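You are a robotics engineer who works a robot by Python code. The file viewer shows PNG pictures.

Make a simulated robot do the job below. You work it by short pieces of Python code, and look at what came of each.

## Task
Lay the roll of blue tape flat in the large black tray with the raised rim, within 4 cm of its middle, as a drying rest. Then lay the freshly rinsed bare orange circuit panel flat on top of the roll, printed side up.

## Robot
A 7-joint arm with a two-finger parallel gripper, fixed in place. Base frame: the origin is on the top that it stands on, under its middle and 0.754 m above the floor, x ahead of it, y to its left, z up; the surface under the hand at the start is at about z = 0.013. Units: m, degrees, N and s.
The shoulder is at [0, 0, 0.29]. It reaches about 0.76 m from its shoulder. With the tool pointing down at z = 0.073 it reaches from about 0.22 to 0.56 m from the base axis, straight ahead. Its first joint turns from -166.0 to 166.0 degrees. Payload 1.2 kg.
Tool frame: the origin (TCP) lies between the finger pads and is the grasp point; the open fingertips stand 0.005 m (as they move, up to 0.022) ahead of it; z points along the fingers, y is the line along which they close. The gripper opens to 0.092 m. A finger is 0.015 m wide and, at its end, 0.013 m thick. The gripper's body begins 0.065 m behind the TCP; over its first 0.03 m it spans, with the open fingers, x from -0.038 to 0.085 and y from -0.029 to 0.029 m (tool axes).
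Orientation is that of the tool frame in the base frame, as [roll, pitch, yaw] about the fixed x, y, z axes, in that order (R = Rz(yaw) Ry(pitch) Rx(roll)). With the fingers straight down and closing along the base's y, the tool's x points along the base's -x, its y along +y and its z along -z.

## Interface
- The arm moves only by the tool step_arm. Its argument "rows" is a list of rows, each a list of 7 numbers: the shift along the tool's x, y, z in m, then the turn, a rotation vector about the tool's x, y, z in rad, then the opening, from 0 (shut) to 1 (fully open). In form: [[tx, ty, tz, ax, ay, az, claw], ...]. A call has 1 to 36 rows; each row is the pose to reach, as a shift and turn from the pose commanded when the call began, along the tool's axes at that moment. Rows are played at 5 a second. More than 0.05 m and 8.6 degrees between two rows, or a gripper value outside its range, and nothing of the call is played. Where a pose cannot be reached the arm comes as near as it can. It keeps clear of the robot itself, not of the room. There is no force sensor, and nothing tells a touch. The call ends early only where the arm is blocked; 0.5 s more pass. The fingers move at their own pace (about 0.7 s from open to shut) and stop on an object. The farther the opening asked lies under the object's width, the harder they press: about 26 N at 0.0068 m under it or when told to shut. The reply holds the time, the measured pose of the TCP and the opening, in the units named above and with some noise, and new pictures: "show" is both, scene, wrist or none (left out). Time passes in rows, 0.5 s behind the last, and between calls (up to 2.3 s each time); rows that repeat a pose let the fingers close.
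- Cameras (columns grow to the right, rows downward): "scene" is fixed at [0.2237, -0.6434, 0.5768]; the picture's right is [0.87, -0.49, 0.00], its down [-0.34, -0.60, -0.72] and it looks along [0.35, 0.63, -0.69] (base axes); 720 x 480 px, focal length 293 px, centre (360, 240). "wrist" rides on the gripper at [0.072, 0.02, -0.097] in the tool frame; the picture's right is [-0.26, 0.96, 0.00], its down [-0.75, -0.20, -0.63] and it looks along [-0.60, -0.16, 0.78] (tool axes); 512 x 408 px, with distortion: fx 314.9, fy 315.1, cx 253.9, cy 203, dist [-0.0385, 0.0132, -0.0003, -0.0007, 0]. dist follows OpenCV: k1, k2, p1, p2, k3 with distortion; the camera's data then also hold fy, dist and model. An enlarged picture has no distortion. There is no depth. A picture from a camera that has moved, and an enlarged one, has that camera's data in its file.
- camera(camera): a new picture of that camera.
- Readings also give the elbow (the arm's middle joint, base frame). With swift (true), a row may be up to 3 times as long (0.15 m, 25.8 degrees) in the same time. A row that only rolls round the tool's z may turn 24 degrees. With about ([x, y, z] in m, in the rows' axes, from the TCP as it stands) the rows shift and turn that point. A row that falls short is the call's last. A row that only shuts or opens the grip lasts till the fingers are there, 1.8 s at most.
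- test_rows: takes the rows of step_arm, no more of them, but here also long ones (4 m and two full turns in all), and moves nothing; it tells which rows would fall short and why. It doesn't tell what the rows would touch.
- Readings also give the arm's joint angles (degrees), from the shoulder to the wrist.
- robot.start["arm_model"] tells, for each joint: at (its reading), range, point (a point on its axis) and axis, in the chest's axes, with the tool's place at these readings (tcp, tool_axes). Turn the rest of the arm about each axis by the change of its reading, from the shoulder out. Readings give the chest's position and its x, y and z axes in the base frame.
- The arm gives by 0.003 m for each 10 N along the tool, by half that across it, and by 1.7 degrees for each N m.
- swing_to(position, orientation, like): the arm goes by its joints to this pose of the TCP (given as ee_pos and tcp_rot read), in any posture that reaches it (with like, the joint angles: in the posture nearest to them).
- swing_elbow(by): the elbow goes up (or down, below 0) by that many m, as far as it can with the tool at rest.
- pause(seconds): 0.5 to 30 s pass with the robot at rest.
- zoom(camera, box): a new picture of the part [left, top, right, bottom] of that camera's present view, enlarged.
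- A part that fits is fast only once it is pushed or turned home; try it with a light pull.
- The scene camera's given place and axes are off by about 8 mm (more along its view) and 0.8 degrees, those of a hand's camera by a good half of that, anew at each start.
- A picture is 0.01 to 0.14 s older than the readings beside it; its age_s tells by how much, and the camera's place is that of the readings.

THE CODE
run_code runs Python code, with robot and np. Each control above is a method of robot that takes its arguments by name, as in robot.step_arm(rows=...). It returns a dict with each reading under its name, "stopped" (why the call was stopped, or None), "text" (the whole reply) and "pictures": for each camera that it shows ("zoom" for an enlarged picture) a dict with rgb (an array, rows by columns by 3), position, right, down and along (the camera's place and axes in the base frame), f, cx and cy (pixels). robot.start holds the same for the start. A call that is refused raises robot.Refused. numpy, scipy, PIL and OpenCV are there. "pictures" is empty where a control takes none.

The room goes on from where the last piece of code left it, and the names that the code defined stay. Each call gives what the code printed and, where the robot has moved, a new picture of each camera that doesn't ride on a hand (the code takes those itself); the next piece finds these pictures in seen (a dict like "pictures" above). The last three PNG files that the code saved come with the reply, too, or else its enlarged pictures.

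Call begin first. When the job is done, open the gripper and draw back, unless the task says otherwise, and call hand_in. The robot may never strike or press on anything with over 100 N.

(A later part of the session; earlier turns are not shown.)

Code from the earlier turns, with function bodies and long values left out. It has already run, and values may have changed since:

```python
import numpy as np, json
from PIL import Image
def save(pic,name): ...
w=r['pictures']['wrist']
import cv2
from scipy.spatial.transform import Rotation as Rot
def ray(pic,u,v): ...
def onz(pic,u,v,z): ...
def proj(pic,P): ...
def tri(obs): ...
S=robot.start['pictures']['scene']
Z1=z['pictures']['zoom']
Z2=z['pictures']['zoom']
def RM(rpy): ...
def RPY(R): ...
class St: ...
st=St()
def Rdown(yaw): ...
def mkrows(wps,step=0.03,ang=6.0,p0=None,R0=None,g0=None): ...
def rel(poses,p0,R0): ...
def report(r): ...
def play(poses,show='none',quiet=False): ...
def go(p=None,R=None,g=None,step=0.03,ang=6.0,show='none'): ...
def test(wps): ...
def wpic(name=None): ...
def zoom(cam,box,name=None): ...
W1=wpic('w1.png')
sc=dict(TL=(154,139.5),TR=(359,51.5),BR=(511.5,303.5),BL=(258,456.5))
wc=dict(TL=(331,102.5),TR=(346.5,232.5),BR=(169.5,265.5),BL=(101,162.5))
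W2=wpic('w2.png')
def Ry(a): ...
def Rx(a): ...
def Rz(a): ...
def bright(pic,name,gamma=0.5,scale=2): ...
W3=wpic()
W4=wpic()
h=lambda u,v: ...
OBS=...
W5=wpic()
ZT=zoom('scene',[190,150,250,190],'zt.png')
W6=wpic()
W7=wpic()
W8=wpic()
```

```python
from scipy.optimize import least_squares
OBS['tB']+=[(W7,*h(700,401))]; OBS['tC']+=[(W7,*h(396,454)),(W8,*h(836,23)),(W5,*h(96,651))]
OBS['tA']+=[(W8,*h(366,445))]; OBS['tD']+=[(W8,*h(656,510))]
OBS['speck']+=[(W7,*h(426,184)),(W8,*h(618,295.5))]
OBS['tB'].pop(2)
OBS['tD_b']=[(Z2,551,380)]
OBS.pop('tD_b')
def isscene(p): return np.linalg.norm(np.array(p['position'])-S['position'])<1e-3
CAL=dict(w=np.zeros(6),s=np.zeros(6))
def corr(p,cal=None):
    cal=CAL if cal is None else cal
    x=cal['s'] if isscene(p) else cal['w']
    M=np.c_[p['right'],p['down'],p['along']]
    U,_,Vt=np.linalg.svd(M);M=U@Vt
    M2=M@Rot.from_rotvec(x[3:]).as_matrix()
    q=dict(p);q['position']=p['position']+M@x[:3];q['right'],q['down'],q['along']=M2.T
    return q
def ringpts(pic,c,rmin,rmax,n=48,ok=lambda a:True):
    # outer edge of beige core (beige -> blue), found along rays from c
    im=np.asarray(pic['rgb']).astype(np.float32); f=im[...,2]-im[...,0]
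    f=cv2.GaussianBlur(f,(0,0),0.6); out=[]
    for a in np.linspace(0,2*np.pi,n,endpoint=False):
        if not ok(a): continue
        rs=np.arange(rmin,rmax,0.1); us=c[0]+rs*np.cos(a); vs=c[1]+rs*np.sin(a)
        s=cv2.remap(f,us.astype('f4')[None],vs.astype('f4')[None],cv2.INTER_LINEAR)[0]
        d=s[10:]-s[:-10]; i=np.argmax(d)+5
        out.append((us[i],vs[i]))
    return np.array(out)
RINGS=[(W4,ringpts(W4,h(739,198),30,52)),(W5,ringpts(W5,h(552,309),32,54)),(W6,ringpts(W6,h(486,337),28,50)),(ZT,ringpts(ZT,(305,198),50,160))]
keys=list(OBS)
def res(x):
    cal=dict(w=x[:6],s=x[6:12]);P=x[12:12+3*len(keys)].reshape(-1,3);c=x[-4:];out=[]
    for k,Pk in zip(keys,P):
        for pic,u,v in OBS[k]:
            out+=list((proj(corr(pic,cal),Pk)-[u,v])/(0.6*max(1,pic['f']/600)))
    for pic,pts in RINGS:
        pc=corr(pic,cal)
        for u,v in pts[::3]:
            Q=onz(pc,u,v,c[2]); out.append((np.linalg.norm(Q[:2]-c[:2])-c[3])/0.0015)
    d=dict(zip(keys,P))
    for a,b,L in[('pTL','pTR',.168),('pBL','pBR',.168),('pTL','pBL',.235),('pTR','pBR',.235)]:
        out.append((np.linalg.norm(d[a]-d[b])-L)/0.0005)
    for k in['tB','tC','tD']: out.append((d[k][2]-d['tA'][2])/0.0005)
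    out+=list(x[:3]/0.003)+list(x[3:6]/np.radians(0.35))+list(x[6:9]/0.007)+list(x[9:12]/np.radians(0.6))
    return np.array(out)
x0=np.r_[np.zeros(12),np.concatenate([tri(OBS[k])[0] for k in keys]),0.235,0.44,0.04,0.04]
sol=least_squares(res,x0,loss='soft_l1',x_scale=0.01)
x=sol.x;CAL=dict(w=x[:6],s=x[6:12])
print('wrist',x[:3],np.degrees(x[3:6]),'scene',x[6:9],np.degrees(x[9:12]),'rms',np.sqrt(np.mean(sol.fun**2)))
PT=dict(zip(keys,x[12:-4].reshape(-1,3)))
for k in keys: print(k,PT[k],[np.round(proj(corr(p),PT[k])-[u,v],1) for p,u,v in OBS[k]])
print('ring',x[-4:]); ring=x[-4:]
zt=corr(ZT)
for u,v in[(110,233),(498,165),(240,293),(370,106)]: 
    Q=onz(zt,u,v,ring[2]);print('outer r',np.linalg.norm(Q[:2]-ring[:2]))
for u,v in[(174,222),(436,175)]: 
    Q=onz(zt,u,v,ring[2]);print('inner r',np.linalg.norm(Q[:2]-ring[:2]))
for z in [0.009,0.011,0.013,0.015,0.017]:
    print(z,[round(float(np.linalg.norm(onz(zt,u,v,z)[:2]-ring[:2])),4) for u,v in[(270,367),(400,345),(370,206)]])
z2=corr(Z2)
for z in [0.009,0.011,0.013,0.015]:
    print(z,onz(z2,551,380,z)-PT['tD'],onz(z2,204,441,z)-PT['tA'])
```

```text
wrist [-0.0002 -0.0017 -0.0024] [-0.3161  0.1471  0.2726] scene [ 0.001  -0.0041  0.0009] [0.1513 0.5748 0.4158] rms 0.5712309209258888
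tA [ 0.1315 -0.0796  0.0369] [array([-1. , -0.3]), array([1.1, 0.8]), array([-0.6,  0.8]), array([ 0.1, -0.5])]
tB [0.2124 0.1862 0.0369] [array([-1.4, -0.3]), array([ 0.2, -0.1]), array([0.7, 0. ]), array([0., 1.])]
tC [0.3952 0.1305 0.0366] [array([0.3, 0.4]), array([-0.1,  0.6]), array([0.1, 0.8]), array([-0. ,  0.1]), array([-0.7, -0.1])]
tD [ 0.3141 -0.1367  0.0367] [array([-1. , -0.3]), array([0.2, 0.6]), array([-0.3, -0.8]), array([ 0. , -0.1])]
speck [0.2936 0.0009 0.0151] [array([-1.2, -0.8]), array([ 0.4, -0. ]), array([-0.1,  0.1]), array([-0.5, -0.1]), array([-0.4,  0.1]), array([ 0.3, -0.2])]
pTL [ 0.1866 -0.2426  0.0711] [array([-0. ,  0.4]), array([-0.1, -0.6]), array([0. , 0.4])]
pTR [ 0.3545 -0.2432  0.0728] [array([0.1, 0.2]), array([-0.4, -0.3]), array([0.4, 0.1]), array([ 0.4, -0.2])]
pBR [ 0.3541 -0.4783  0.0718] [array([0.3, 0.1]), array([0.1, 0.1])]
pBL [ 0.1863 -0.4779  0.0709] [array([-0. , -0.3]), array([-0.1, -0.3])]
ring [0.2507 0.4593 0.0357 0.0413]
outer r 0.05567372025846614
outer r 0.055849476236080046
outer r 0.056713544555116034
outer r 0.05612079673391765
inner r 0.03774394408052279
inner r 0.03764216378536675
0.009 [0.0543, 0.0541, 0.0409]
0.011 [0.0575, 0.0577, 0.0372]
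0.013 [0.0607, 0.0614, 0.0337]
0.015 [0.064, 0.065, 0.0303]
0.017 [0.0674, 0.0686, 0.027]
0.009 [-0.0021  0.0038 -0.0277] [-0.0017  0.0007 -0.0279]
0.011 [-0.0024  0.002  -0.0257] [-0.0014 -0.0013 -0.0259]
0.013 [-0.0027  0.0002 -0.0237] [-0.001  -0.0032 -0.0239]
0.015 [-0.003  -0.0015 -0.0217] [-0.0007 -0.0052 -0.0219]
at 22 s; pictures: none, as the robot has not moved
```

```python
AM=robot.start['arm_model'];CH=np.array([-0.0004,0.0003,0.2908])
q0=np.array(AM['at']);AX=np.array(AM['axis']);AX/=np.linalg.norm(AX,axis=1)[:,None];PO=np.array(AM['point']);RG=np.array(AM['range'])
def fk(q,full=False):
    R=np.eye(3);t=np.zeros(3);pts=[];axs=[]
    for i in range(7):
        pts.append(R@PO[i]+t+CH);axs.append(R@AX[i])
        Ri=Rot.from_rotvec(AX[i]*np.radians(q[i]-q0[i])).as_matrix()
        t=t+R@(PO[i]-Ri@PO[i]);R=R@Ri
    p=R@np.array(AM['tcp'])+t+CH;Rt=R@np.array(AM['tool_axes']).T
    return (p,Rt,np.array(pts),np.array(axs)) if full else (p,Rt)
print(fk(st.last['joint angles'])[0],st.last['ee_pos'])
def ik(p,R,qs,wq=1e-4):
    def f(q):
        a,b=fk(q);return np.r_[(a-p),0.2*Rot.from_matrix(b@R.T).as_rotvec(),wq*np.radians(q-qs)]
    s=least_squares(f,np.clip(qs,RG[:,0]+1,RG[:,1]-1),bounds=(RG[:,0],RG[:,1]),max_nfev=80)
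    return s.x,np.linalg.norm(s.fun[:6])
def Rside(head,tilt,up=1):
    a=np.radians(head);t=np.radians(tilt)
    z=np.array([np.cos(a)*np.cos(t),np.sin(a)*np.cos(t),-np.sin(t)])
    y=up*np.array([np.cos(a)*np.sin(t),np.sin(a)*np.sin(t),np.cos(t)])
    return np.c_[np.cross(y,z),y,z]
rng=np.random.default_rng(0)
def sols(p,R,n=25):
    out=[]
    for i in range(n):
        qs=rng.uniform(RG[:,0]*0.7,RG[:,1]*0.7);qs[1]=abs(qs[1])*0.7;qs[0]*=0.6
        q,e=ik(np.array(p),R,qs)
        if e<5e-4:
            P=fk(q,True);m=np.min(np.minimum(q-RG[:,0],RG[:,1]-q))
            out.append((m,q,P[2][3],P[2][4],P[3][5]))
    out.sort(key=lambda a:-a[0])
    for m,q,e,w5,a6 in out[:6]: print('  margin %.0f'%m,np.round(q),'elbow',np.round(e,2),'j5',np.round(w5,2),'ax6',np.round(a6,2))
print('pick');sols([0.27,-0.25,0.075],Rside(-90,4))
print('place');sols([0.294,0.125,0.065],Rside(-107,20))
print(st.last['joint angles'])
```

```text
[0.2489 0.0496 0.2722] [0.2503, 0.0491, 0.2718]
pick
  margin 18 [ -36.   94.  -41.  117.   33.   14. -154.] elbow [0.24 0.15 0.25] j5 [ 0.26 -0.    0.1 ] ax6 [-0.43  0.06 -0.9 ]
  margin 12 [ -48.  106.  -55.  118.   10.   17. -147.] elbow [0.2  0.19 0.19] j5 [ 0.26 -0.    0.1 ] ax6 [-0.54  0.06 -0.84]
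place
  margin 23 [ -62.   81.  -40.   72.  -15.   92. -118.] elbow [0.15 0.25 0.31] j5 [0.32 0.29 0.18] ax6 [-0.8   0.41 -0.44]
  margin 23 [ -62.   81.  -40.   72.  -18.   92. -115.] elbow [0.15 0.25 0.31] j5 [0.32 0.29 0.18] ax6 [-0.83  0.4  -0.39]
  margin 19 [-56.  82. -39.  67. -51.  96. -83.] elbow [0.18 0.23 0.31] j5 [0.35 0.28 0.18] ax6 [-0.96  0.25  0.12]
  margin 9 [-48.  82. -27.  61. -69. 106. -59.] elbow [0.2  0.21 0.3 ] j5 [0.37 0.27 0.17] ax6 [-0.87  0.08  0.49]
  margin 9 [-66.  96. -48.  61.  69. 106. 157.] elbow [0.13 0.25 0.24] j5 [0.3  0.31 0.11] ax6 [ 0.47  0.18 -0.86]
  margin 9 [-66.  97. -48.  61.  69. 106. 156.] elbow [0.13 0.25 0.24] j5 [0.3  0.31 0.11] ax6 [ 0.48  0.18 -0.86]
[-33.6, -2.4, -37.9, 125.3, -25.2, 58.0, 97.1]
at 22 s; pictures: none, as the robot has not moved
```

```python
for up in (1,-1):
  for head in (-100,-90,-75,-60):
    x=0.27+0.11*np.tan(np.radians(-90-head))
    print('pick up',up,'head',head);sols([x,-0.25,0.075],Rside(head,4,up),14)
print('pick B');sols([0.2,-0.36,0.072],Rside(0,0,1),14);sols([0.2,-0.3,0.072],Rside(-40,0,1),14)
```

```text
pick up 1 head -100
  margin 0 [ -19.   84.  -26.  103.   57.   23. -172.] elbow [0.28 0.08 0.29] j5 [ 0.31 -0.01  0.1 ] ax6 [-0.13  0.09 -0.99]
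pick up 1 head -90
  margin 20 [ -41.   98.  -47.  117.   24.   15. -152.] elbow [0.23 0.17 0.23] j5 [ 0.26 -0.    0.1 ] ax6 [-0.48  0.06 -0.88]
  margin 17 [ -35.   93.  -39.  117.   36.   14. -155.] elbow [0.25 0.15 0.25] j5 [ 0.26 -0.    0.1 ] ax6 [-0.42  0.06 -0.91]
  margin 16 [ -33.   91.  -37.  117.   39.   13. -156.] elbow [0.25 0.14 0.26] j5 [ 0.26 -0.    0.1 ] ax6 [-0.4   0.06 -0.91]
pick up 1 head -75
  margin 16 [ -27.   93.  -25.  131.   60.  -10. -141.] elbow [0.26 0.12 0.25] j5 [ 0.18 -0.01  0.09] ax6 [-0.63 -0.11 -0.77]
  margin 10 [ -49.  108.  -42.  131.   28.   -6. -136.] elbow [0.19 0.19 0.18] j5 [ 0.18 -0.01  0.09] ax6 [-0.69 -0.13 -0.71]
  margin 4 [ -11.   88.  -12.  130.   80.  -13. -143.] elbow [0.29 0.05 0.27] j5 [ 0.19 -0.01  0.09] ax6 [-0.6  -0.1  -0.79]
pick up 1 head -60
  margin 5 [ -27.  113.  -22.  141.   77.  -21. -109.] elbow [0.23 0.11 0.15] j5 [ 0.09 -0.03  0.07] ax6 [-0.83 -0.45 -0.32]
  margin 5 [ -28.  113.  -22.  141.   77.  -21. -109.] elbow [0.23 0.11 0.15] j5 [ 0.09 -0.03  0.07] ax6 [-0.83 -0.45 -0.32]
  margin 0 [ -41.  118.  -26.  141.   60.  -21. -108.] elbow [0.19 0.15 0.13] j5 [ 0.09 -0.03  0.07] ax6 [-0.83 -0.46 -0.31]
pick up -1 head -100
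  margin 32 [-22.  86. -30. 103.  52.  25.  10.] elbow [0.27 0.1  0.29] j5 [ 0.31 -0.01  0.1 ] ax6 [-0.16  0.1  -0.98]
  margin 28 [-20.  85. -26. 103.  56.  23.   8.] elbow [0.28 0.09 0.29] j5 [ 0.31 -0.01  0.1 ] ax6 [-0.13  0.09 -0.99]
  margin 27 [-19.  85. -26. 103.  57.  23.   8.] elbow [0.28 0.08 0.29] j5 [ 0.31 -0.01  0.1 ] ax6 [-0.13  0.09 -0.99]
  margin 24 [-34.  94. -46. 105.  29.  30.  19.] elbow [0.25 0.14 0.25] j5 [ 0.31 -0.01  0.1 ] ax6 [-0.31  0.12 -0.94]
  margin 21 [-15.  83. -21. 102.  63.  21.   6.] elbow [0.28 0.07 0.3 ] j5 [ 0.31 -0.    0.09] ax6 [-0.09  0.09 -0.99]
  margin 13 [-43. 105. -61. 106.   4.  32.  30.] elbow [0.22 0.17 0.2 ] j5 [ 0.31 -0.01  0.11] ax6 [-0.48  0.15 -0.87]
pick up -1 head -90
  margin 27 [-21.  85. -24. 115.  57.   9.  19.] elbow [0.28 0.1  0.29] j5 [ 0.26 -0.    0.1 ] ax6 [-0.32  0.07 -0.94]
  margin 20 [-40.  98. -46. 117.  26.  15.  28.] elbow [0.23 0.17 0.23] j5 [ 0.26 -0.    0.1 ] ax6 [-0.47  0.06 -0.88]
  margin 17 [-15.  82. -16. 115.  67.   6.  16.] elbow [0.28 0.07 0.3 ] j5 [ 0.26 -0.    0.09] ax6 [-0.28  0.07 -0.96]
  margin 12 [-11.  81. -12. 114.  72.   4.  15.] elbow [0.29 0.05 0.31] j5 [ 0.27 -0.    0.09] ax6 [-0.26  0.07 -0.96]
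  margin 10 [-49. 108. -57. 118.   7.  17.  34.] elbow [0.2  0.19 0.19] j5 [ 0.26 -0.    0.1 ] ax6 [-0.56  0.06 -0.83]
  margin 1 [-54. 117. -64. 118.  -8.  17.  39.] elbow [0.17 0.19 0.15] j5 [ 0.26 -0.    0.1 ] ax6 [-0.62  0.05 -0.78]
pick up -1 head -75
  margin 17 [-24.  92. -22. 130.  64. -10.  39.] elbow [0.27 0.11 0.25] j5 [ 0.18 -0.01  0.09] ax6 [-0.62 -0.11 -0.78]
  margin 16 [-25.  93. -23. 131.  62. -10.  39.] elbow [0.27 0.11 0.25] j5 [ 0.18 -0.01  0.09] ax6 [-0.62 -0.11 -0.77]
  margin 16 [-32.  96. -29. 131.  53.  -9.  40.] elbow [0.25 0.14 0.23] j5 [ 0.18 -0.01  0.09] ax6 [-0.64 -0.12 -0.76]
  margin 15 [-42. 103. -37. 131.  37.  -7.  43.] elbow [0.22 0.17 0.2 ] j5 [ 0.18 -0.01  0.09] ax6 [-0.67 -0.13 -0.73]
  margin 14 [-19.  91. -19. 130.  70. -11.  38.] elbow [0.28 0.09 0.26] j5 [ 0.18 -0.01  0.09] ax6 [-0.61 -0.11 -0.78]
  margin 9 [-15.  89. -15. 130.  75. -12.  38.] elbow [0.28 0.07 0.26] j5 [ 0.18 -0.01  0.09] ax6 [-0.61 -0.11 -0.79]
pick up -1 head -60
  margin 5 [-29. 113. -22. 141.  75. -21.  72.] elbow [0.23 0.12 0.15] j5 [ 0.09 -0.03  0.07] ax6 [-0.83 -0.46 -0.32]
  margin 4 [-30. 114. -23. 141.  74. -21.  72.] elbow [0.23 0.12 0.15] j5 [ 0.09 -0.03  0.07] ax6 [-0.83 -0.46 -0.32]
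  margin 1 [-39. 117. -26. 141.  62. -21.  72.] elbow [0.2  0.15 0.13] j5 [ 0.09 -0.03  0.07] ax6 [-0.83 -0.46 -0.31]
  margin 0 [-41. 118. -26. 141.  61. -21.  72.] elbow [0.19 0.15 0.13] j5 [ 0.09 -0.03  0.07] ax6 [-0.83 -0.46 -0.31]
  margin 0 [-41. 118. -26. 141.  60. -21.  72.] elbow [0.19 0.15 0.13] j5 [ 0.09 -0.03  0.07] ax6 [-0.83 -0.46 -0.31]
  margin 0 [-22. 111. -20. 141.  84. -22.  71.] elbow [0.25 0.09 0.16] j5 [ 0.09 -0.03  0.07] ax6 [-0.83 -0.45 -0.32]
pick B
  margin 24 [125.  94.  39.  92. -47.  33.  -8.] elbow [-0.15 -0.25  0.25] j5 [-0.04 -0.33  0.08] ax6 [-0.   -0.13  0.99]
  margin 20 [116.  90.  27.  90. -64.  26.   0.] elbow [-0.12 -0.27  0.26] j5 [-0.04 -0.34  0.07] ax6 [-0.  0.  1.]
  margin 19 [131.  99.  49.  94. -31.  37. -15.] elbow [-0.17 -0.23  0.22] j5 [-0.04 -0.33  0.08] ax6 [-0.   -0.26  0.96]
  margin 18 [131. 100.  49.  94. -31.  37. -15.] elbow [-0.17 -0.23  0.22] j5 [-0.04 -0.33  0.08] ax6 [-0.   -0.27  0.96]
  margin 0 [103.  87.   8.  86. -84.  14.   8.] elbow [-0.06 -0.28  0.28] j5 [-0.05 -0.35  0.07] ax6 [-0.    0.13  0.99]
  margin 0 [103.  87.   8.  86. -84.  14.   8.] elbow [-0.06 -0.28  0.28] j5 [-0.05 -0.35  0.07] ax6 [-0.    0.13  0.99]
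  margin 0 [118. 102.  20. 130. -84. -20. -52.] elbow [-0.12 -0.25  0.2 ] j5 [ 0.   -0.15  0.06] ax6 [-0.51 -0.61  0.61]
  margin 0 [118. 102.  20. 130. -84. -20. -52.] elbow [-0.12 -0.25  0.2 ] j5 [ 0.   -0.15  0.06] ax6 [-0.51 -0.61  0.61]
at 22 s; pictures: none, as the robot has not moved
```

```python
TC=(PT['tA']+PT['tB']+PT['tC']+PT['tD'])/4
ul=(PT['tB']-PT['tA']+PT['tC']-PT['tD'])/2;Lt=np.linalg.norm(ul);ul/=Lt
us=(PT['tD']-PT['tA']+PT['tC']-PT['tB'])/2;Wt=np.linalg.norm(us);us/=Wt
print('tray',TC,Lt,Wt,np.degrees(np.arctan2(ul[1],ul[0])))
G=np.array([ring[0],ring[1]-0.047,0.039])
wps=[([0.26,0.2,0.22],Rdown(0),1),(G+[0,0,0.12],Rdown(0),0.55),(G+[0,0,0.055],None,None)]
test(wps+[(G,None,None)])
play(mkrows(wps))
W9=corr(wpic());bright(W9,'w9b.png',0.7)
pts=ringpts(W9,proj(W9,ring[:3]),60,110)
Q=np.array([onz(W9,u,v,ring[2]) for u,v in pts]);print(np.round(np.linalg.norm(Q[:,:2]-ring[:2],axis=1)*1000,1))
zoom('scene',[170,100,290,200],'zt.png');
```

```text
tray [0.2633 0.0251 0.0368] 0.27855987586384456 0.19126592523285685 73.09118854122515
every row is in reach
pos [0.2505, 0.4121, 0.0953] rot [-179.9, 0.0, -179.9] w 0.0508 J [-62.0, 54.3, -7.3, 74.2, -9.4, 51.4, 65.0] elbow [0.1226, 0.2237, 0.4359] stopped None
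   err mm [-0.2 -0.2  1.3] deg [-0.1 -0.   0.1]
[56.8 44.3 57.6 46.4 41.6 72.1 39.7 39.4 42.2 68.6 53.7 52.3 64.6 43.4
 50.6 40.7 50.3 60.1 43.5 33.9 37.3 45.8 31.3 52.9 47.5 40.2 41.9 55.1
 55.3 48.7 40.2 31.9 39.5 52.  30.9 42.4 37.3 44.7 34.2 28.9 32.1 41.2
 34.3 43.  46.7 37.4 36.6 38.1]
at 28 s; pictures: scene, w9b.png, zt.png
```

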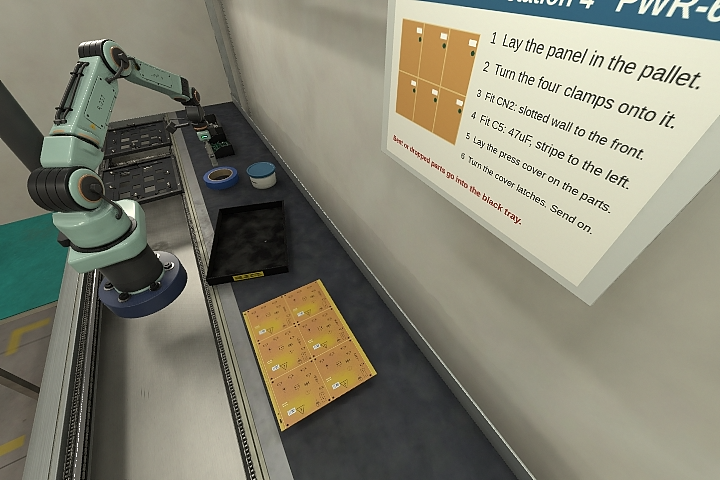

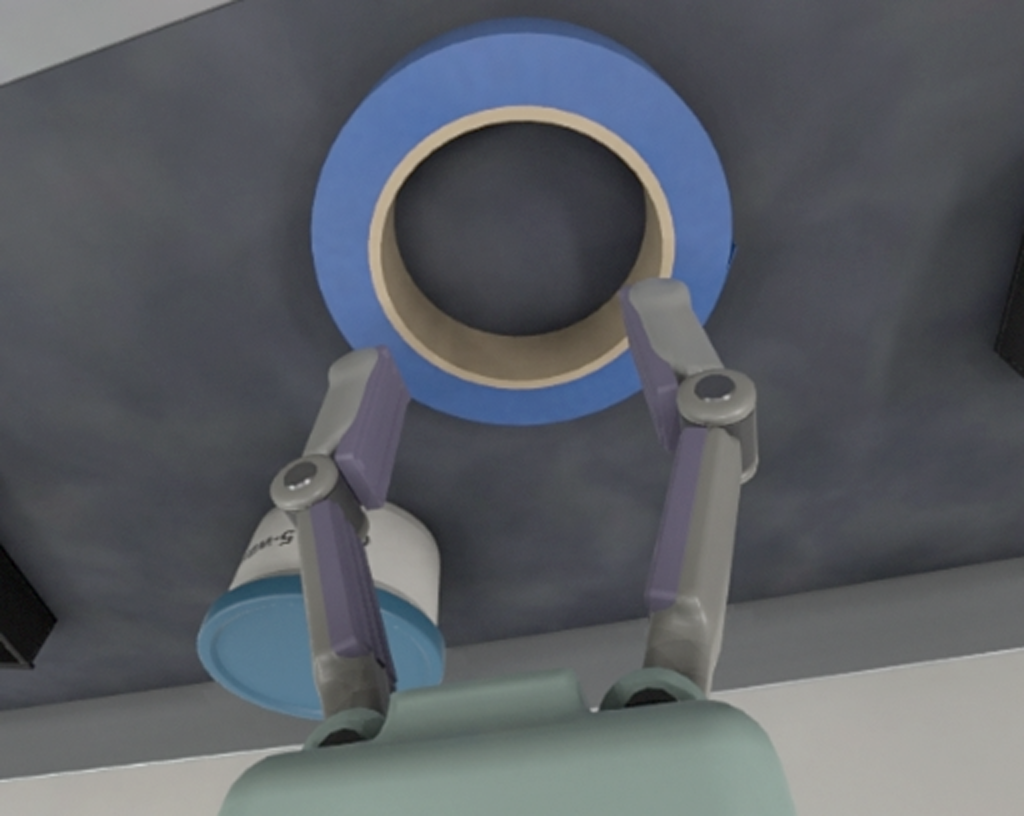

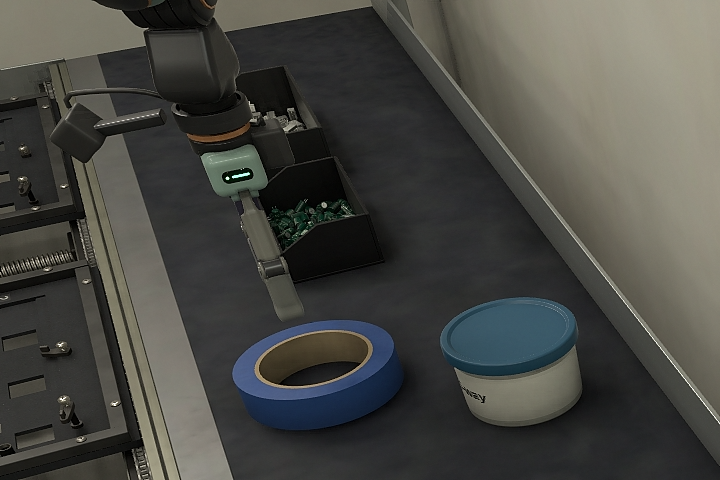

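```python
def fitring(pic,c,z,rmin,rmax):
    pts=ringpts(pic,c,rmin,rmax,72)
    Q=np.array([onz(pic,u,v,z) for u,v in pts])[:,:2]
    s=least_squares(lambda x:np.linalg.norm(Q-x[:2],axis=1)-x[2],np.r_[np.median(Q,0),0.041],loss='cauchy',f_scale=0.0005)
    return s.x,np.mean(np.abs(s.fun)<0.001)
print(fitring(W9,h(522,245),ring[2],58,90))
robot.pause(seconds=3)
W10=corr(wpic());print(fitring(W10,h(522,245),ring[2],58,90))
S2=robot.camera(camera='scene')['pictures']['scene']
d=np.abs(S2['rgb'].astype(int)-S['rgb'].astype(int)).max(2)
Image.fromarray(np.clip(d*4,0,255).astype('uint8')).resize((1440,960)).save('diff.png')
```

```text
(array([0.2525, 0.416 , 0.041 ]), np.float64(0.9305555555555556))
(array([0.2482, 0.4178, 0.0409]), np.float64(0.1388888888888889))
at 31 s; pictures: scene, diff.png
```

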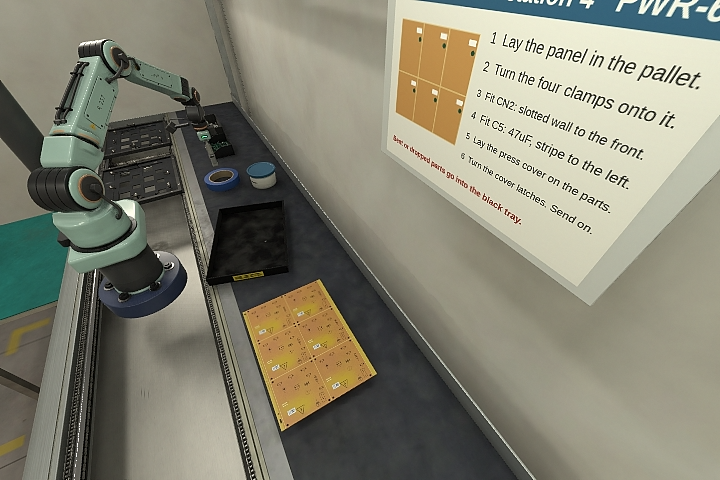

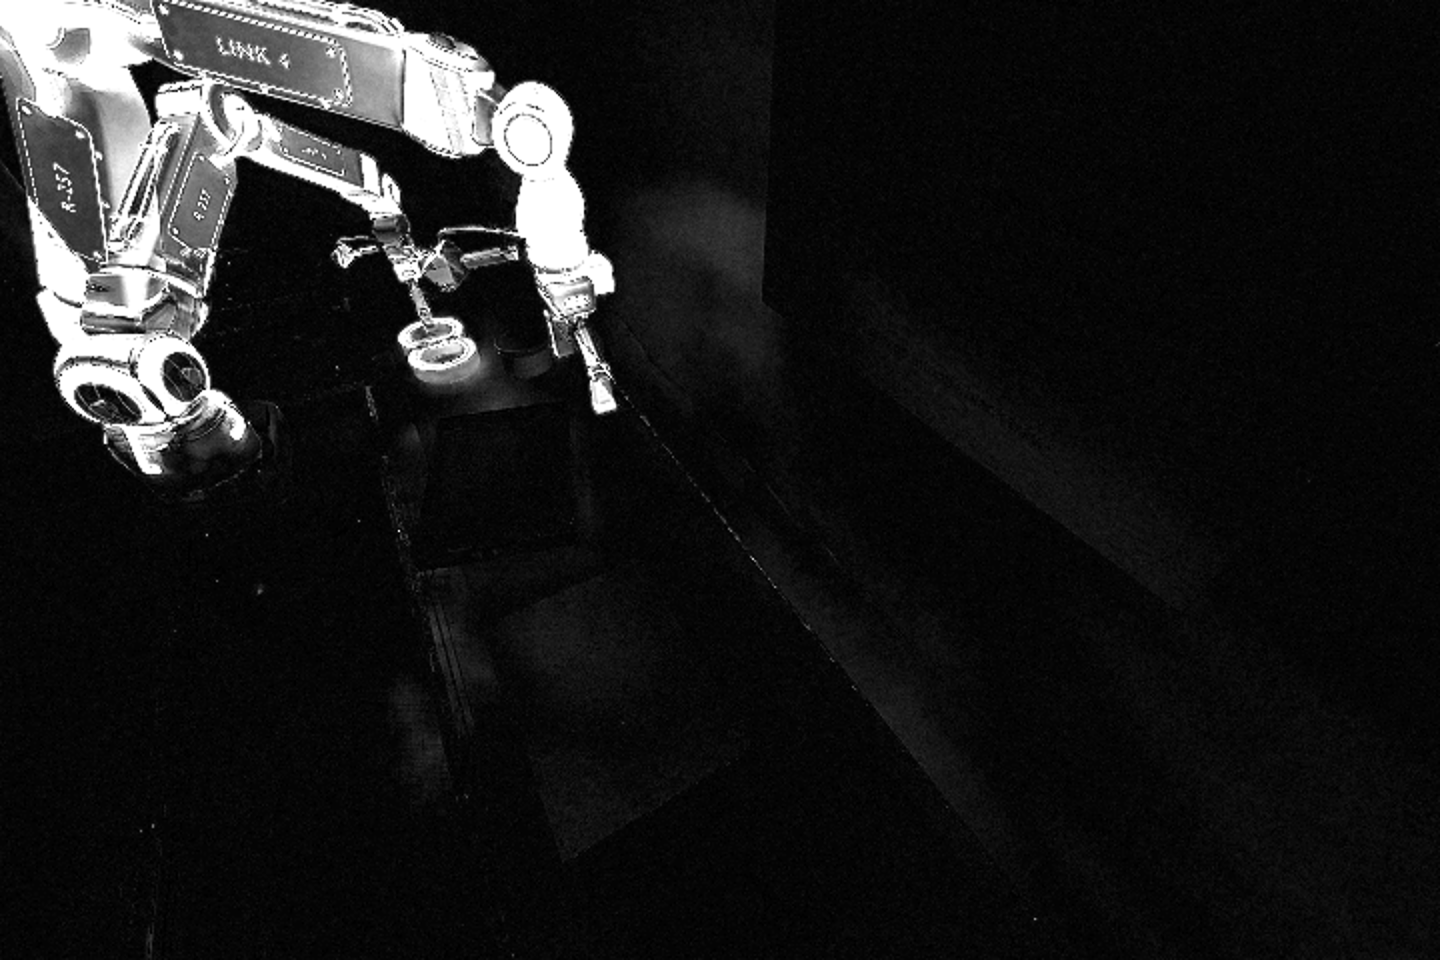

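```python
def findring(pic,z,near=None):
    im=np.asarray(pic['rgb']).astype(float)
    m=((im[...,2]-im[...,0]>45)&(im[...,2]-im[...,1]>22)).astype('uint8')
    n,l,s,c=cv2.connectedComponentsWithStats(m);k=1+np.argmax(s[1:,4])
    x,y,ww,hh,_=s[k];cc=(x+ww/2,y+hh/2);R=ww/2
    f,q=fitring(pic,cc,z,0.5*R,0.9*R)
    cc=proj(pic,[f[0],f[1],z]);return fitring(pic,cc,z,0.55*R,0.88*R)
print(findring(W10,ring[2]))
for i in range(3):
    robot.pause(seconds=2);Wk=corr(wpic());print(findring(Wk,ring[2]))
bright(Wk,'wk.png',0.7)
```

```text
(array([0.2552, 0.3779, 0.0411]), np.float64(0.8888888888888888))
(array([0.2552, 0.3779, 0.0411]), np.float64(0.8888888888888888))
(array([0.2552, 0.3779, 0.0411]), np.float64(0.8888888888888888))
(array([0.2552, 0.3779, 0.0411]), np.float64(0.8888888888888888))
at 37 s; pictures: scene, wk.png
```

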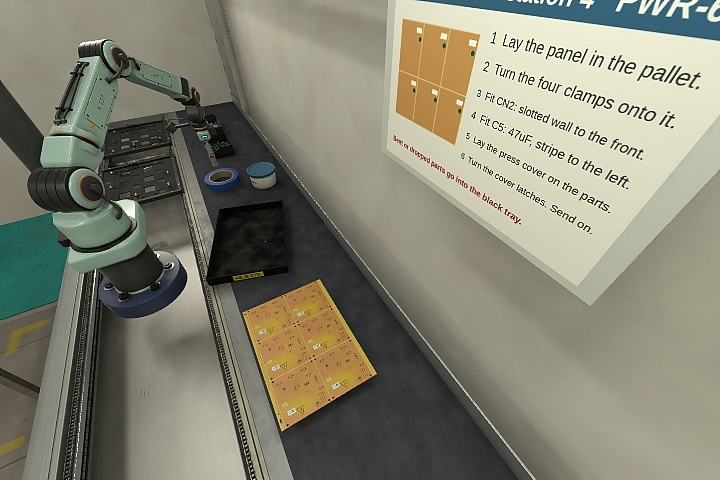

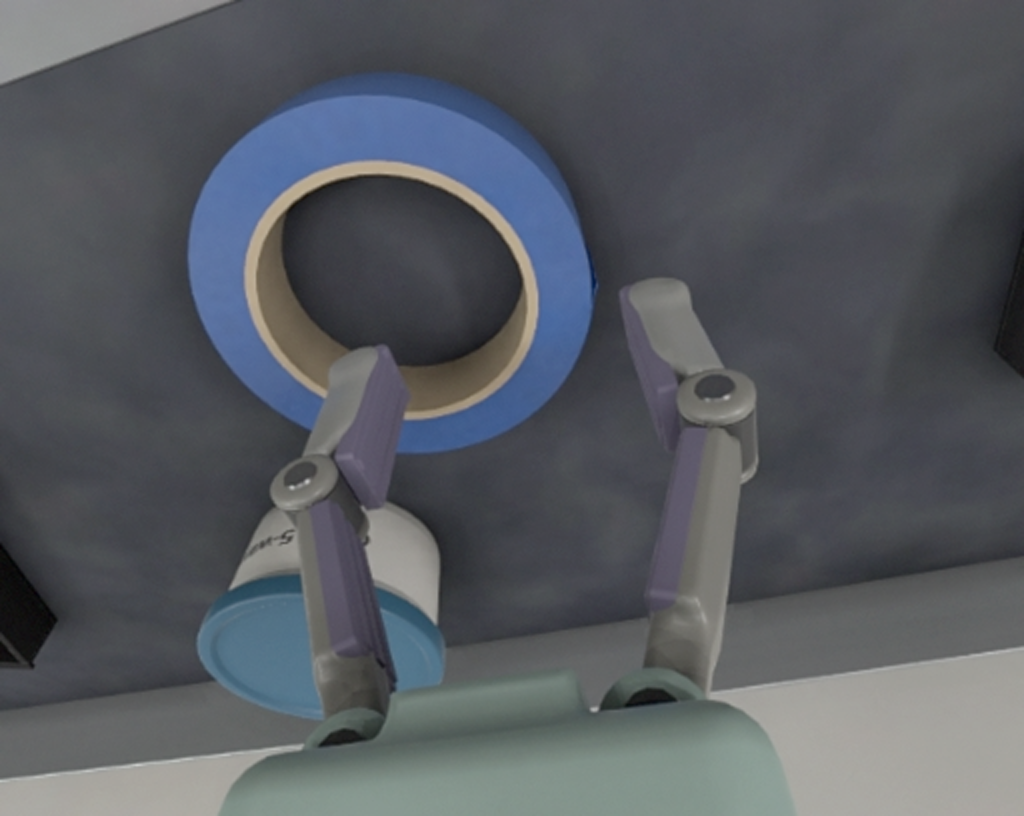

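```python
c=findring(Wk,ring[2])[0]
G=np.array([c[0],c[1]-0.047,0.039])
go(G+[0,0,0.04],Rdown(0),0.55)
robot.pause(seconds=1)
Wk=corr(wpic());c2,qq=findring(Wk,ring[2]);print(c2,qq)
if np.linalg.norm(c2[:2]-c[:2])<0.003:
    go(G,step=0.008)
    Wk=corr(wpic())
bright(Wk,'wk.png',0.7)
zoom('scene',[180,130,290,210],'zt.png');
```

```text
pos [0.2529, 0.3309, 0.0793] rot [180.0, 0.0, -179.9] w 0.0508 J [-61.3, 46.5, -14.6, 96.6, -13.2, 37.1, 59.1] elbow [0.1193, 0.2008, 0.4661] stopped None
   err mm [-2.3  0.   0.3] deg [-0.   0.   0.1]
[0.2545 0.3775 0.0412] 0.875
pos [0.2531, 0.3307, 0.0412] rot [-179.9, 0.0, -179.9] w 0.0508 J [-60.6, 52.3, -13.5, 95.5, -12.5, 32.4, 59.0] elbow [0.1273, 0.2138, 0.4444] stopped None
   err mm [-2.1 -0.2  2.2] deg [-0.1 -0.   0.1]
at 41 s; pictures: scene, wk.png, zt.png
```

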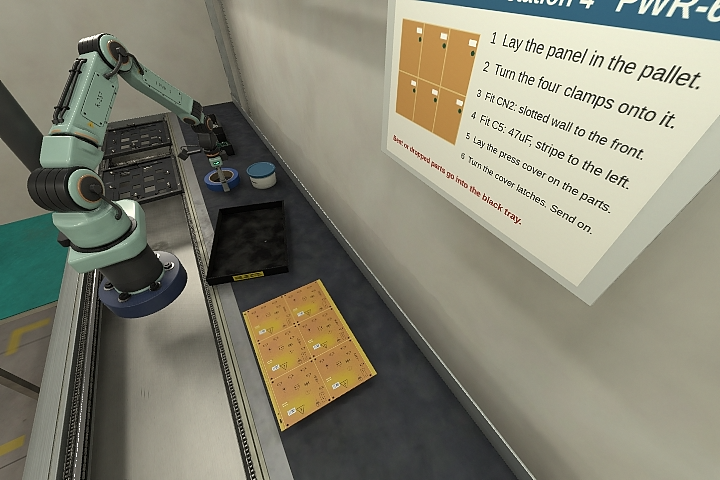

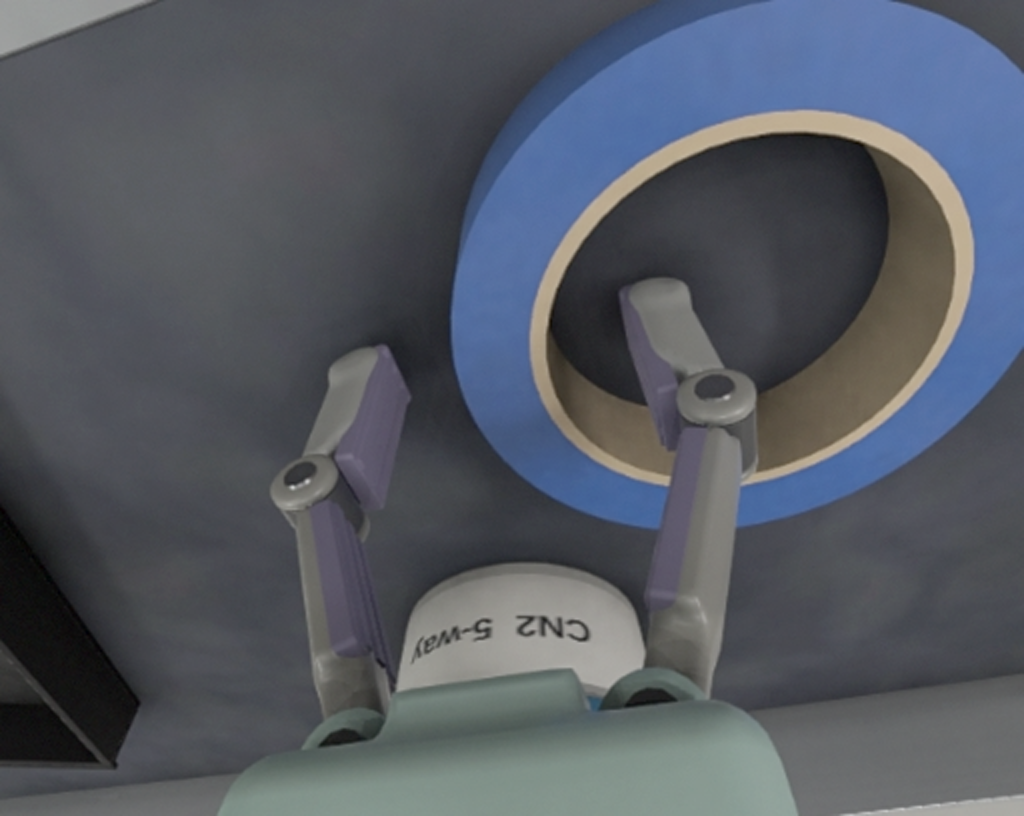

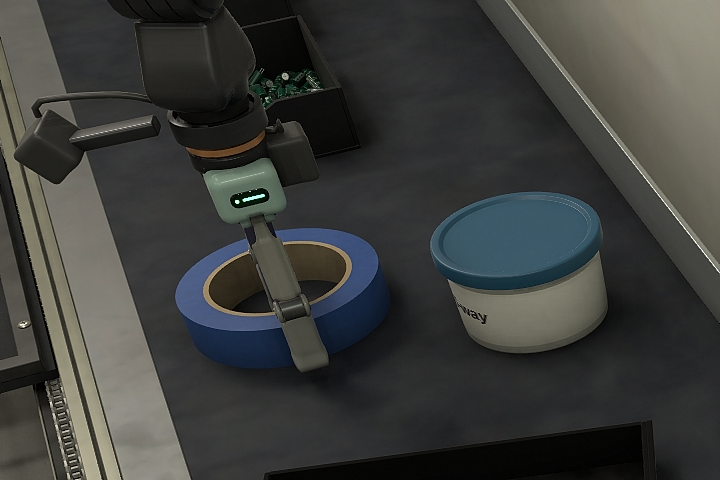

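```python
go(G+[0.0015,0,-0.002])
def grip(g,n=4,hold=2):
    g0=st.g
    return play([(st.p,st.R,g0+(g-g0)*(i+1)/n) for i in range(n)]+[(st.p,st.R,g)]*hold)
grip(0.25,3,1)
r=grip(0.0,3,3); zg=r['ee_pos'][2]; pg=np.array(r['ee_pos'])
Wa=corr(wpic())
go(st.p+[0,0,0.06],step=0.012)
Wk=corr(wpic());bright(Wa,'wa.png',0.7);bright(Wk,'wk.png',0.7)
zoom('scene',[180,120,290,200],'zt.png');
```

```text
pos [0.2551, 0.3291, 0.0389] rot [-179.9, 0.0, -179.9] w 0.0508 J [-60.5, 52.6, -13.5, 95.3, -12.5, 32.2, 58.9] elbow [0.1278, 0.215, 0.4424] stopped None
   err mm [-1.6 -1.8  1.9] deg [-0.1 -0.   0.1]
pos [0.2554, 0.3289, 0.0387] rot [-179.9, 0.0, -179.9] w 0.0227 J [-60.4, 52.7, -13.5, 95.3, -12.6, 32.2, 58.8] elbow [0.1297, 0.2095, 0.4468] stopped None
   err mm [-1.3 -2.   1.7] deg [-0.1 -0.   0.1]
pos [0.2553, 0.329, 0.0389] rot [180.0, 0.0, -179.8] w 0.0171 J [-60.4, 52.6, -13.5, 95.4, -12.6, 32.1, 58.7] elbow [0.1297, 0.2095, 0.4468] stopped None
   err mm [-1.4 -1.9  1.9] deg [0.  0.  0.2]
pos [0.2565, 0.3302, 0.0974] rot [-179.9, 0.0, -179.8] w 0.0163 J [-60.5, 44.1, -13.8, 96.5, -12.4, 39.7, 58.3] elbow [0.1165, 0.1886, 0.4783] stopped None
   err mm [-0.2 -0.7  0.4] deg [-0.1 -0.   0.2]
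at 46 s; pictures: scene, wa.png, wk.png, zt.png
```

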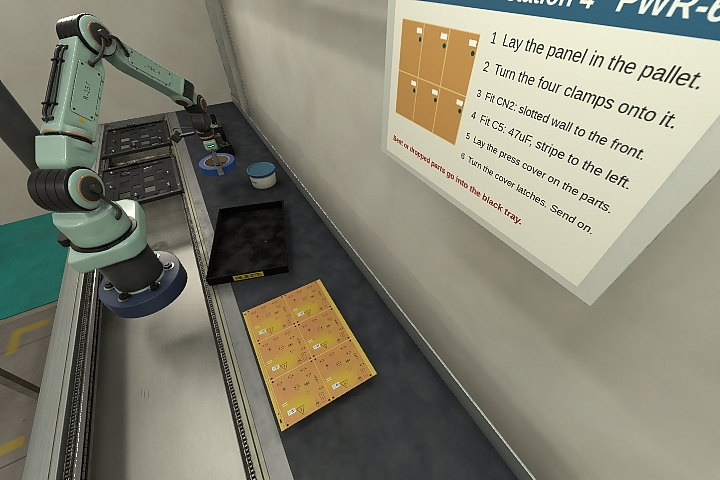

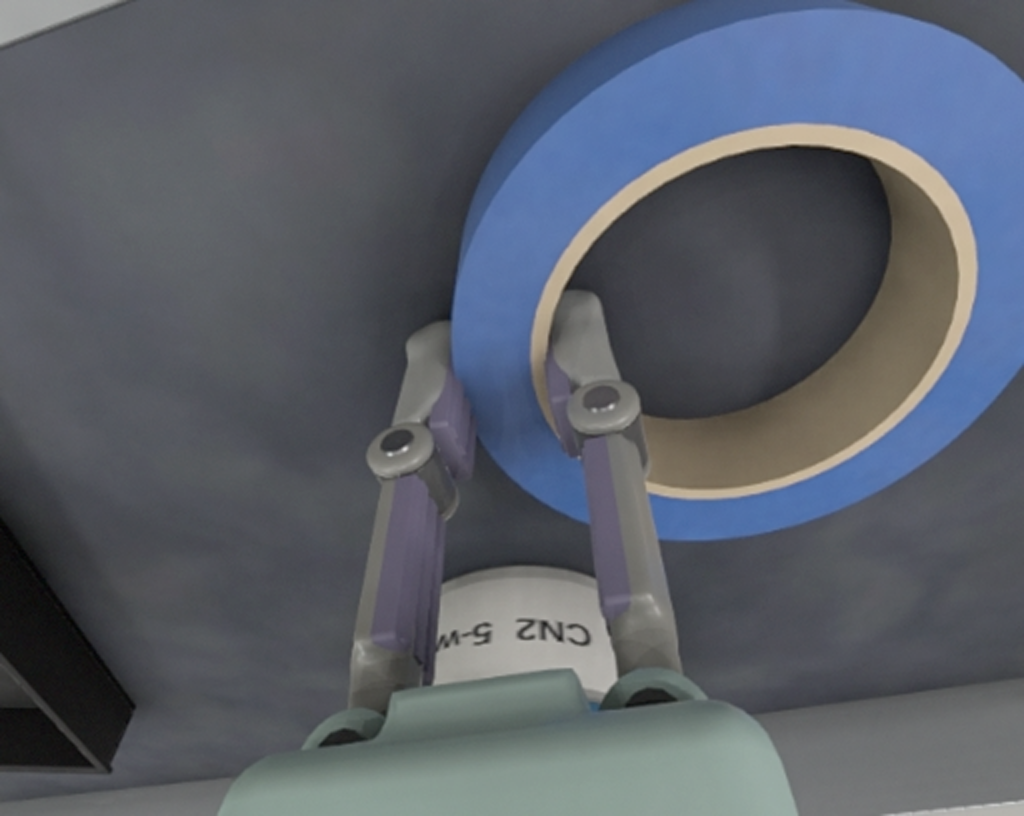

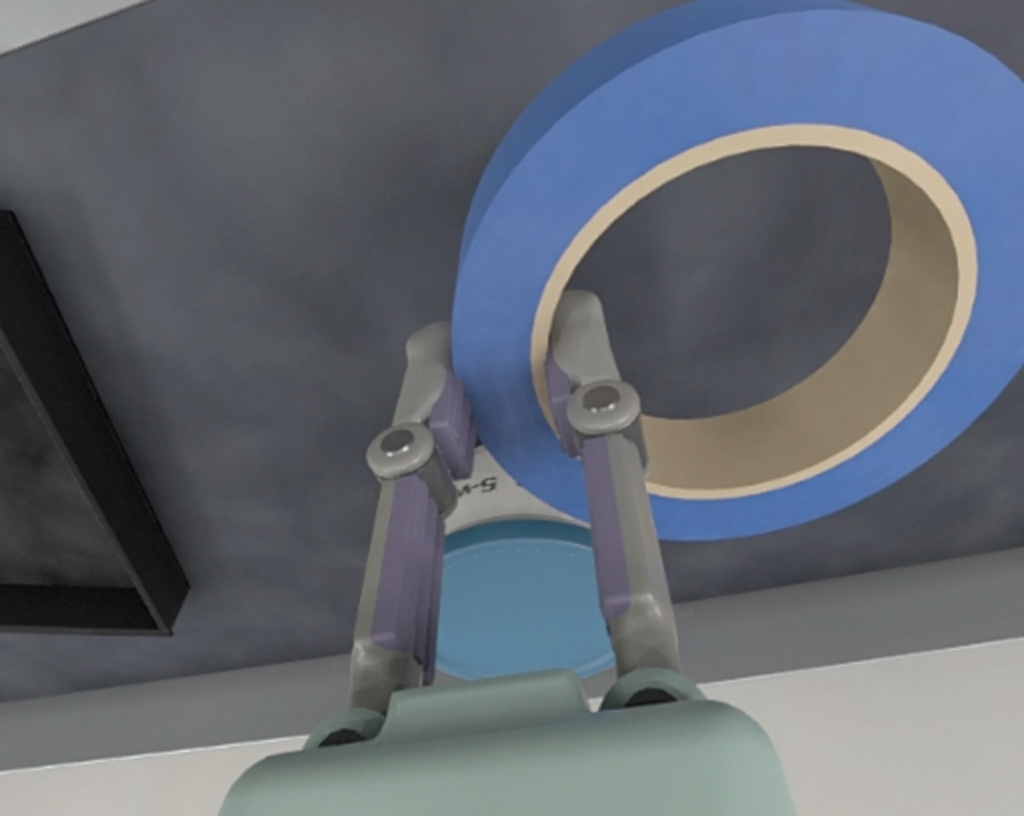

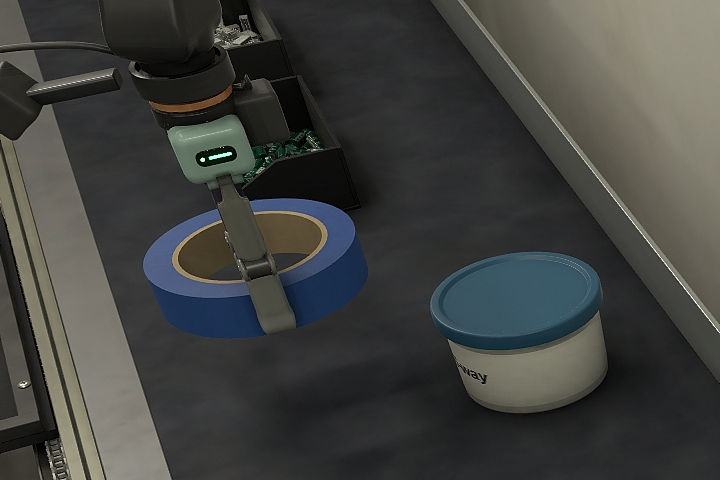

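```python
f,qq=fitring(Wa,h(750,310),ring[2],70,135);print(f,qq,'offset',f[:2]-pg[:2])
off=f[:2]-pg[:2] if qq>0.6 else np.array([0,0.047])
Pl=np.r_[TC[:2]-off,zg+0.003]
test([([0.265,0.15,0.11],None,None),(Pl+[0,0,0.06],None,None),(Pl,None,None)])
play(mkrows([([0.265,0.15,0.11],None,None),(Pl+[0,0,0.06],None,None)],step=0.025))
Wk=corr(wpic());bright(Wk,'wk.png',0.6)
zoom('scene',[170,170,320,295],'zt.png');
```

```text
[0.2586 0.3775 0.0417] 0.9583333333333334 offset [0.0033 0.0485]
every row is in reach
pos [0.2579, -0.0243, 0.1016] rot [-179.9, 0.0, -179.8] w 0.0163 J [-29.8, 30.3, -44.7, 137.5, -21.9, 18.5, -3.6] elbow [0.1548, 0.063, 0.5286] stopped None
   err mm [-2.2 -0.9 -0.3] deg [-0.1 -0.   0.2]
at 50 s; pictures: scene, wk.png, zt.png
```

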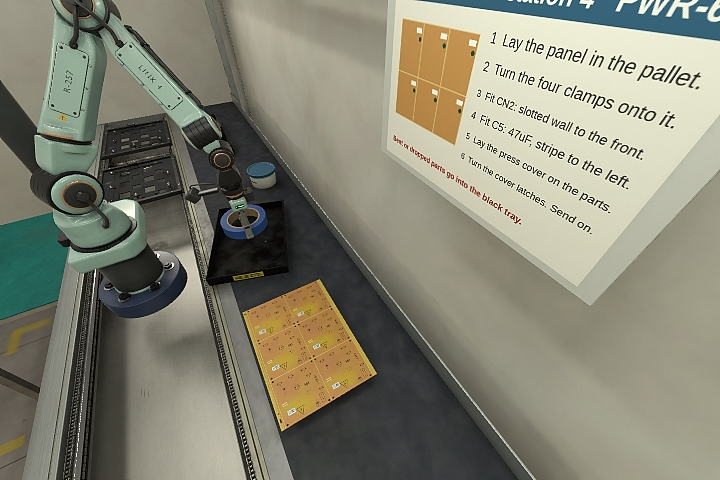

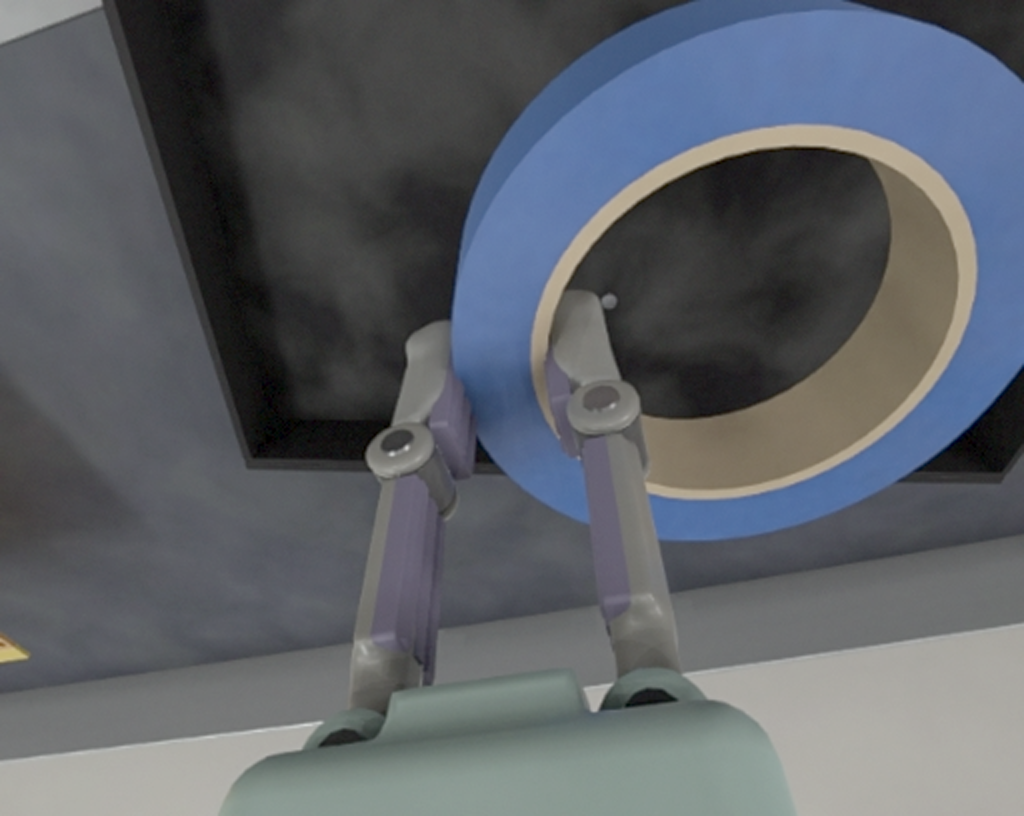

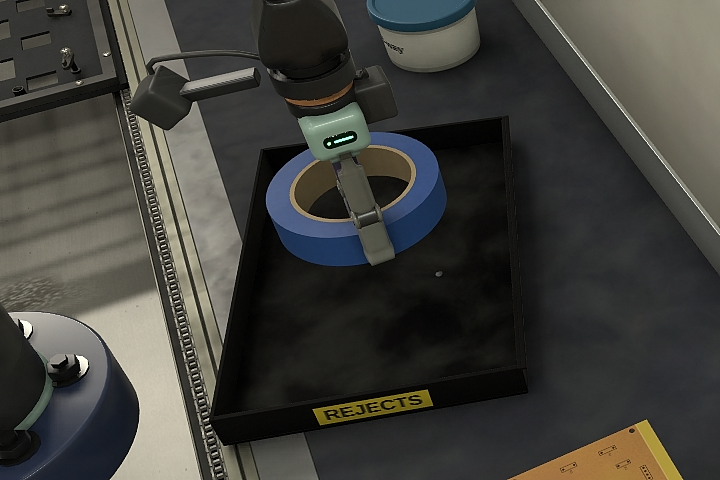

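```python
Pl=np.r_[np.array([0.268,0.0215])-off+[0.002,0.001],zg+0.003]
go(Pl+[0,0,0.012],step=0.012)
r=go(Pl+[0,0,0.003],step=0.004)
Wb=corr(wpic())
r=go(st.p+[0,0,(zg+0.0025)-r['ee_pos'][2]],step=0.002)
Wk=corr(wpic());bright(Wk,'wk.png',0.6)
zoom('scene',[200,200,300,280],'zt.png');
```

```text
pos [0.2661, -0.0253, 0.055] rot [-179.9, 0.0, -179.8] w 0.0163 J [-24.7, 41.8, -39.9, 135.0, -25.6, 9.4, -2.8] elbow [0.1985, 0.0709, 0.4919] stopped None
   err mm [-0.6  0.7  1.1] deg [-0.1 -0.   0.2]
pos [0.2654, -0.0257, 0.0455] rot [-179.9, 0.0, -179.8] w 0.0163 J [-24.1, 43.7, -38.9, 134.6, -26.0, 7.8, -2.5] elbow [0.2055, 0.0745, 0.4824] stopped None
   err mm [-1.3  0.3  0.6] deg [-0.1 -0.   0.2]
pos [0.2651, -0.0263, 0.0428] rot [-179.9, 0.0, -179.8] w 0.0163 J [-23.8, 44.5, -38.6, 134.5, -26.1, 7.1, -2.5] elbow [0.2079, 0.0725, 0.4796] stopped None
   err mm [-1.6 -0.3  2. ] deg [-0.1 -0.   0.2]
at 54 s; pictures: scene, wk.png, zt.png
```

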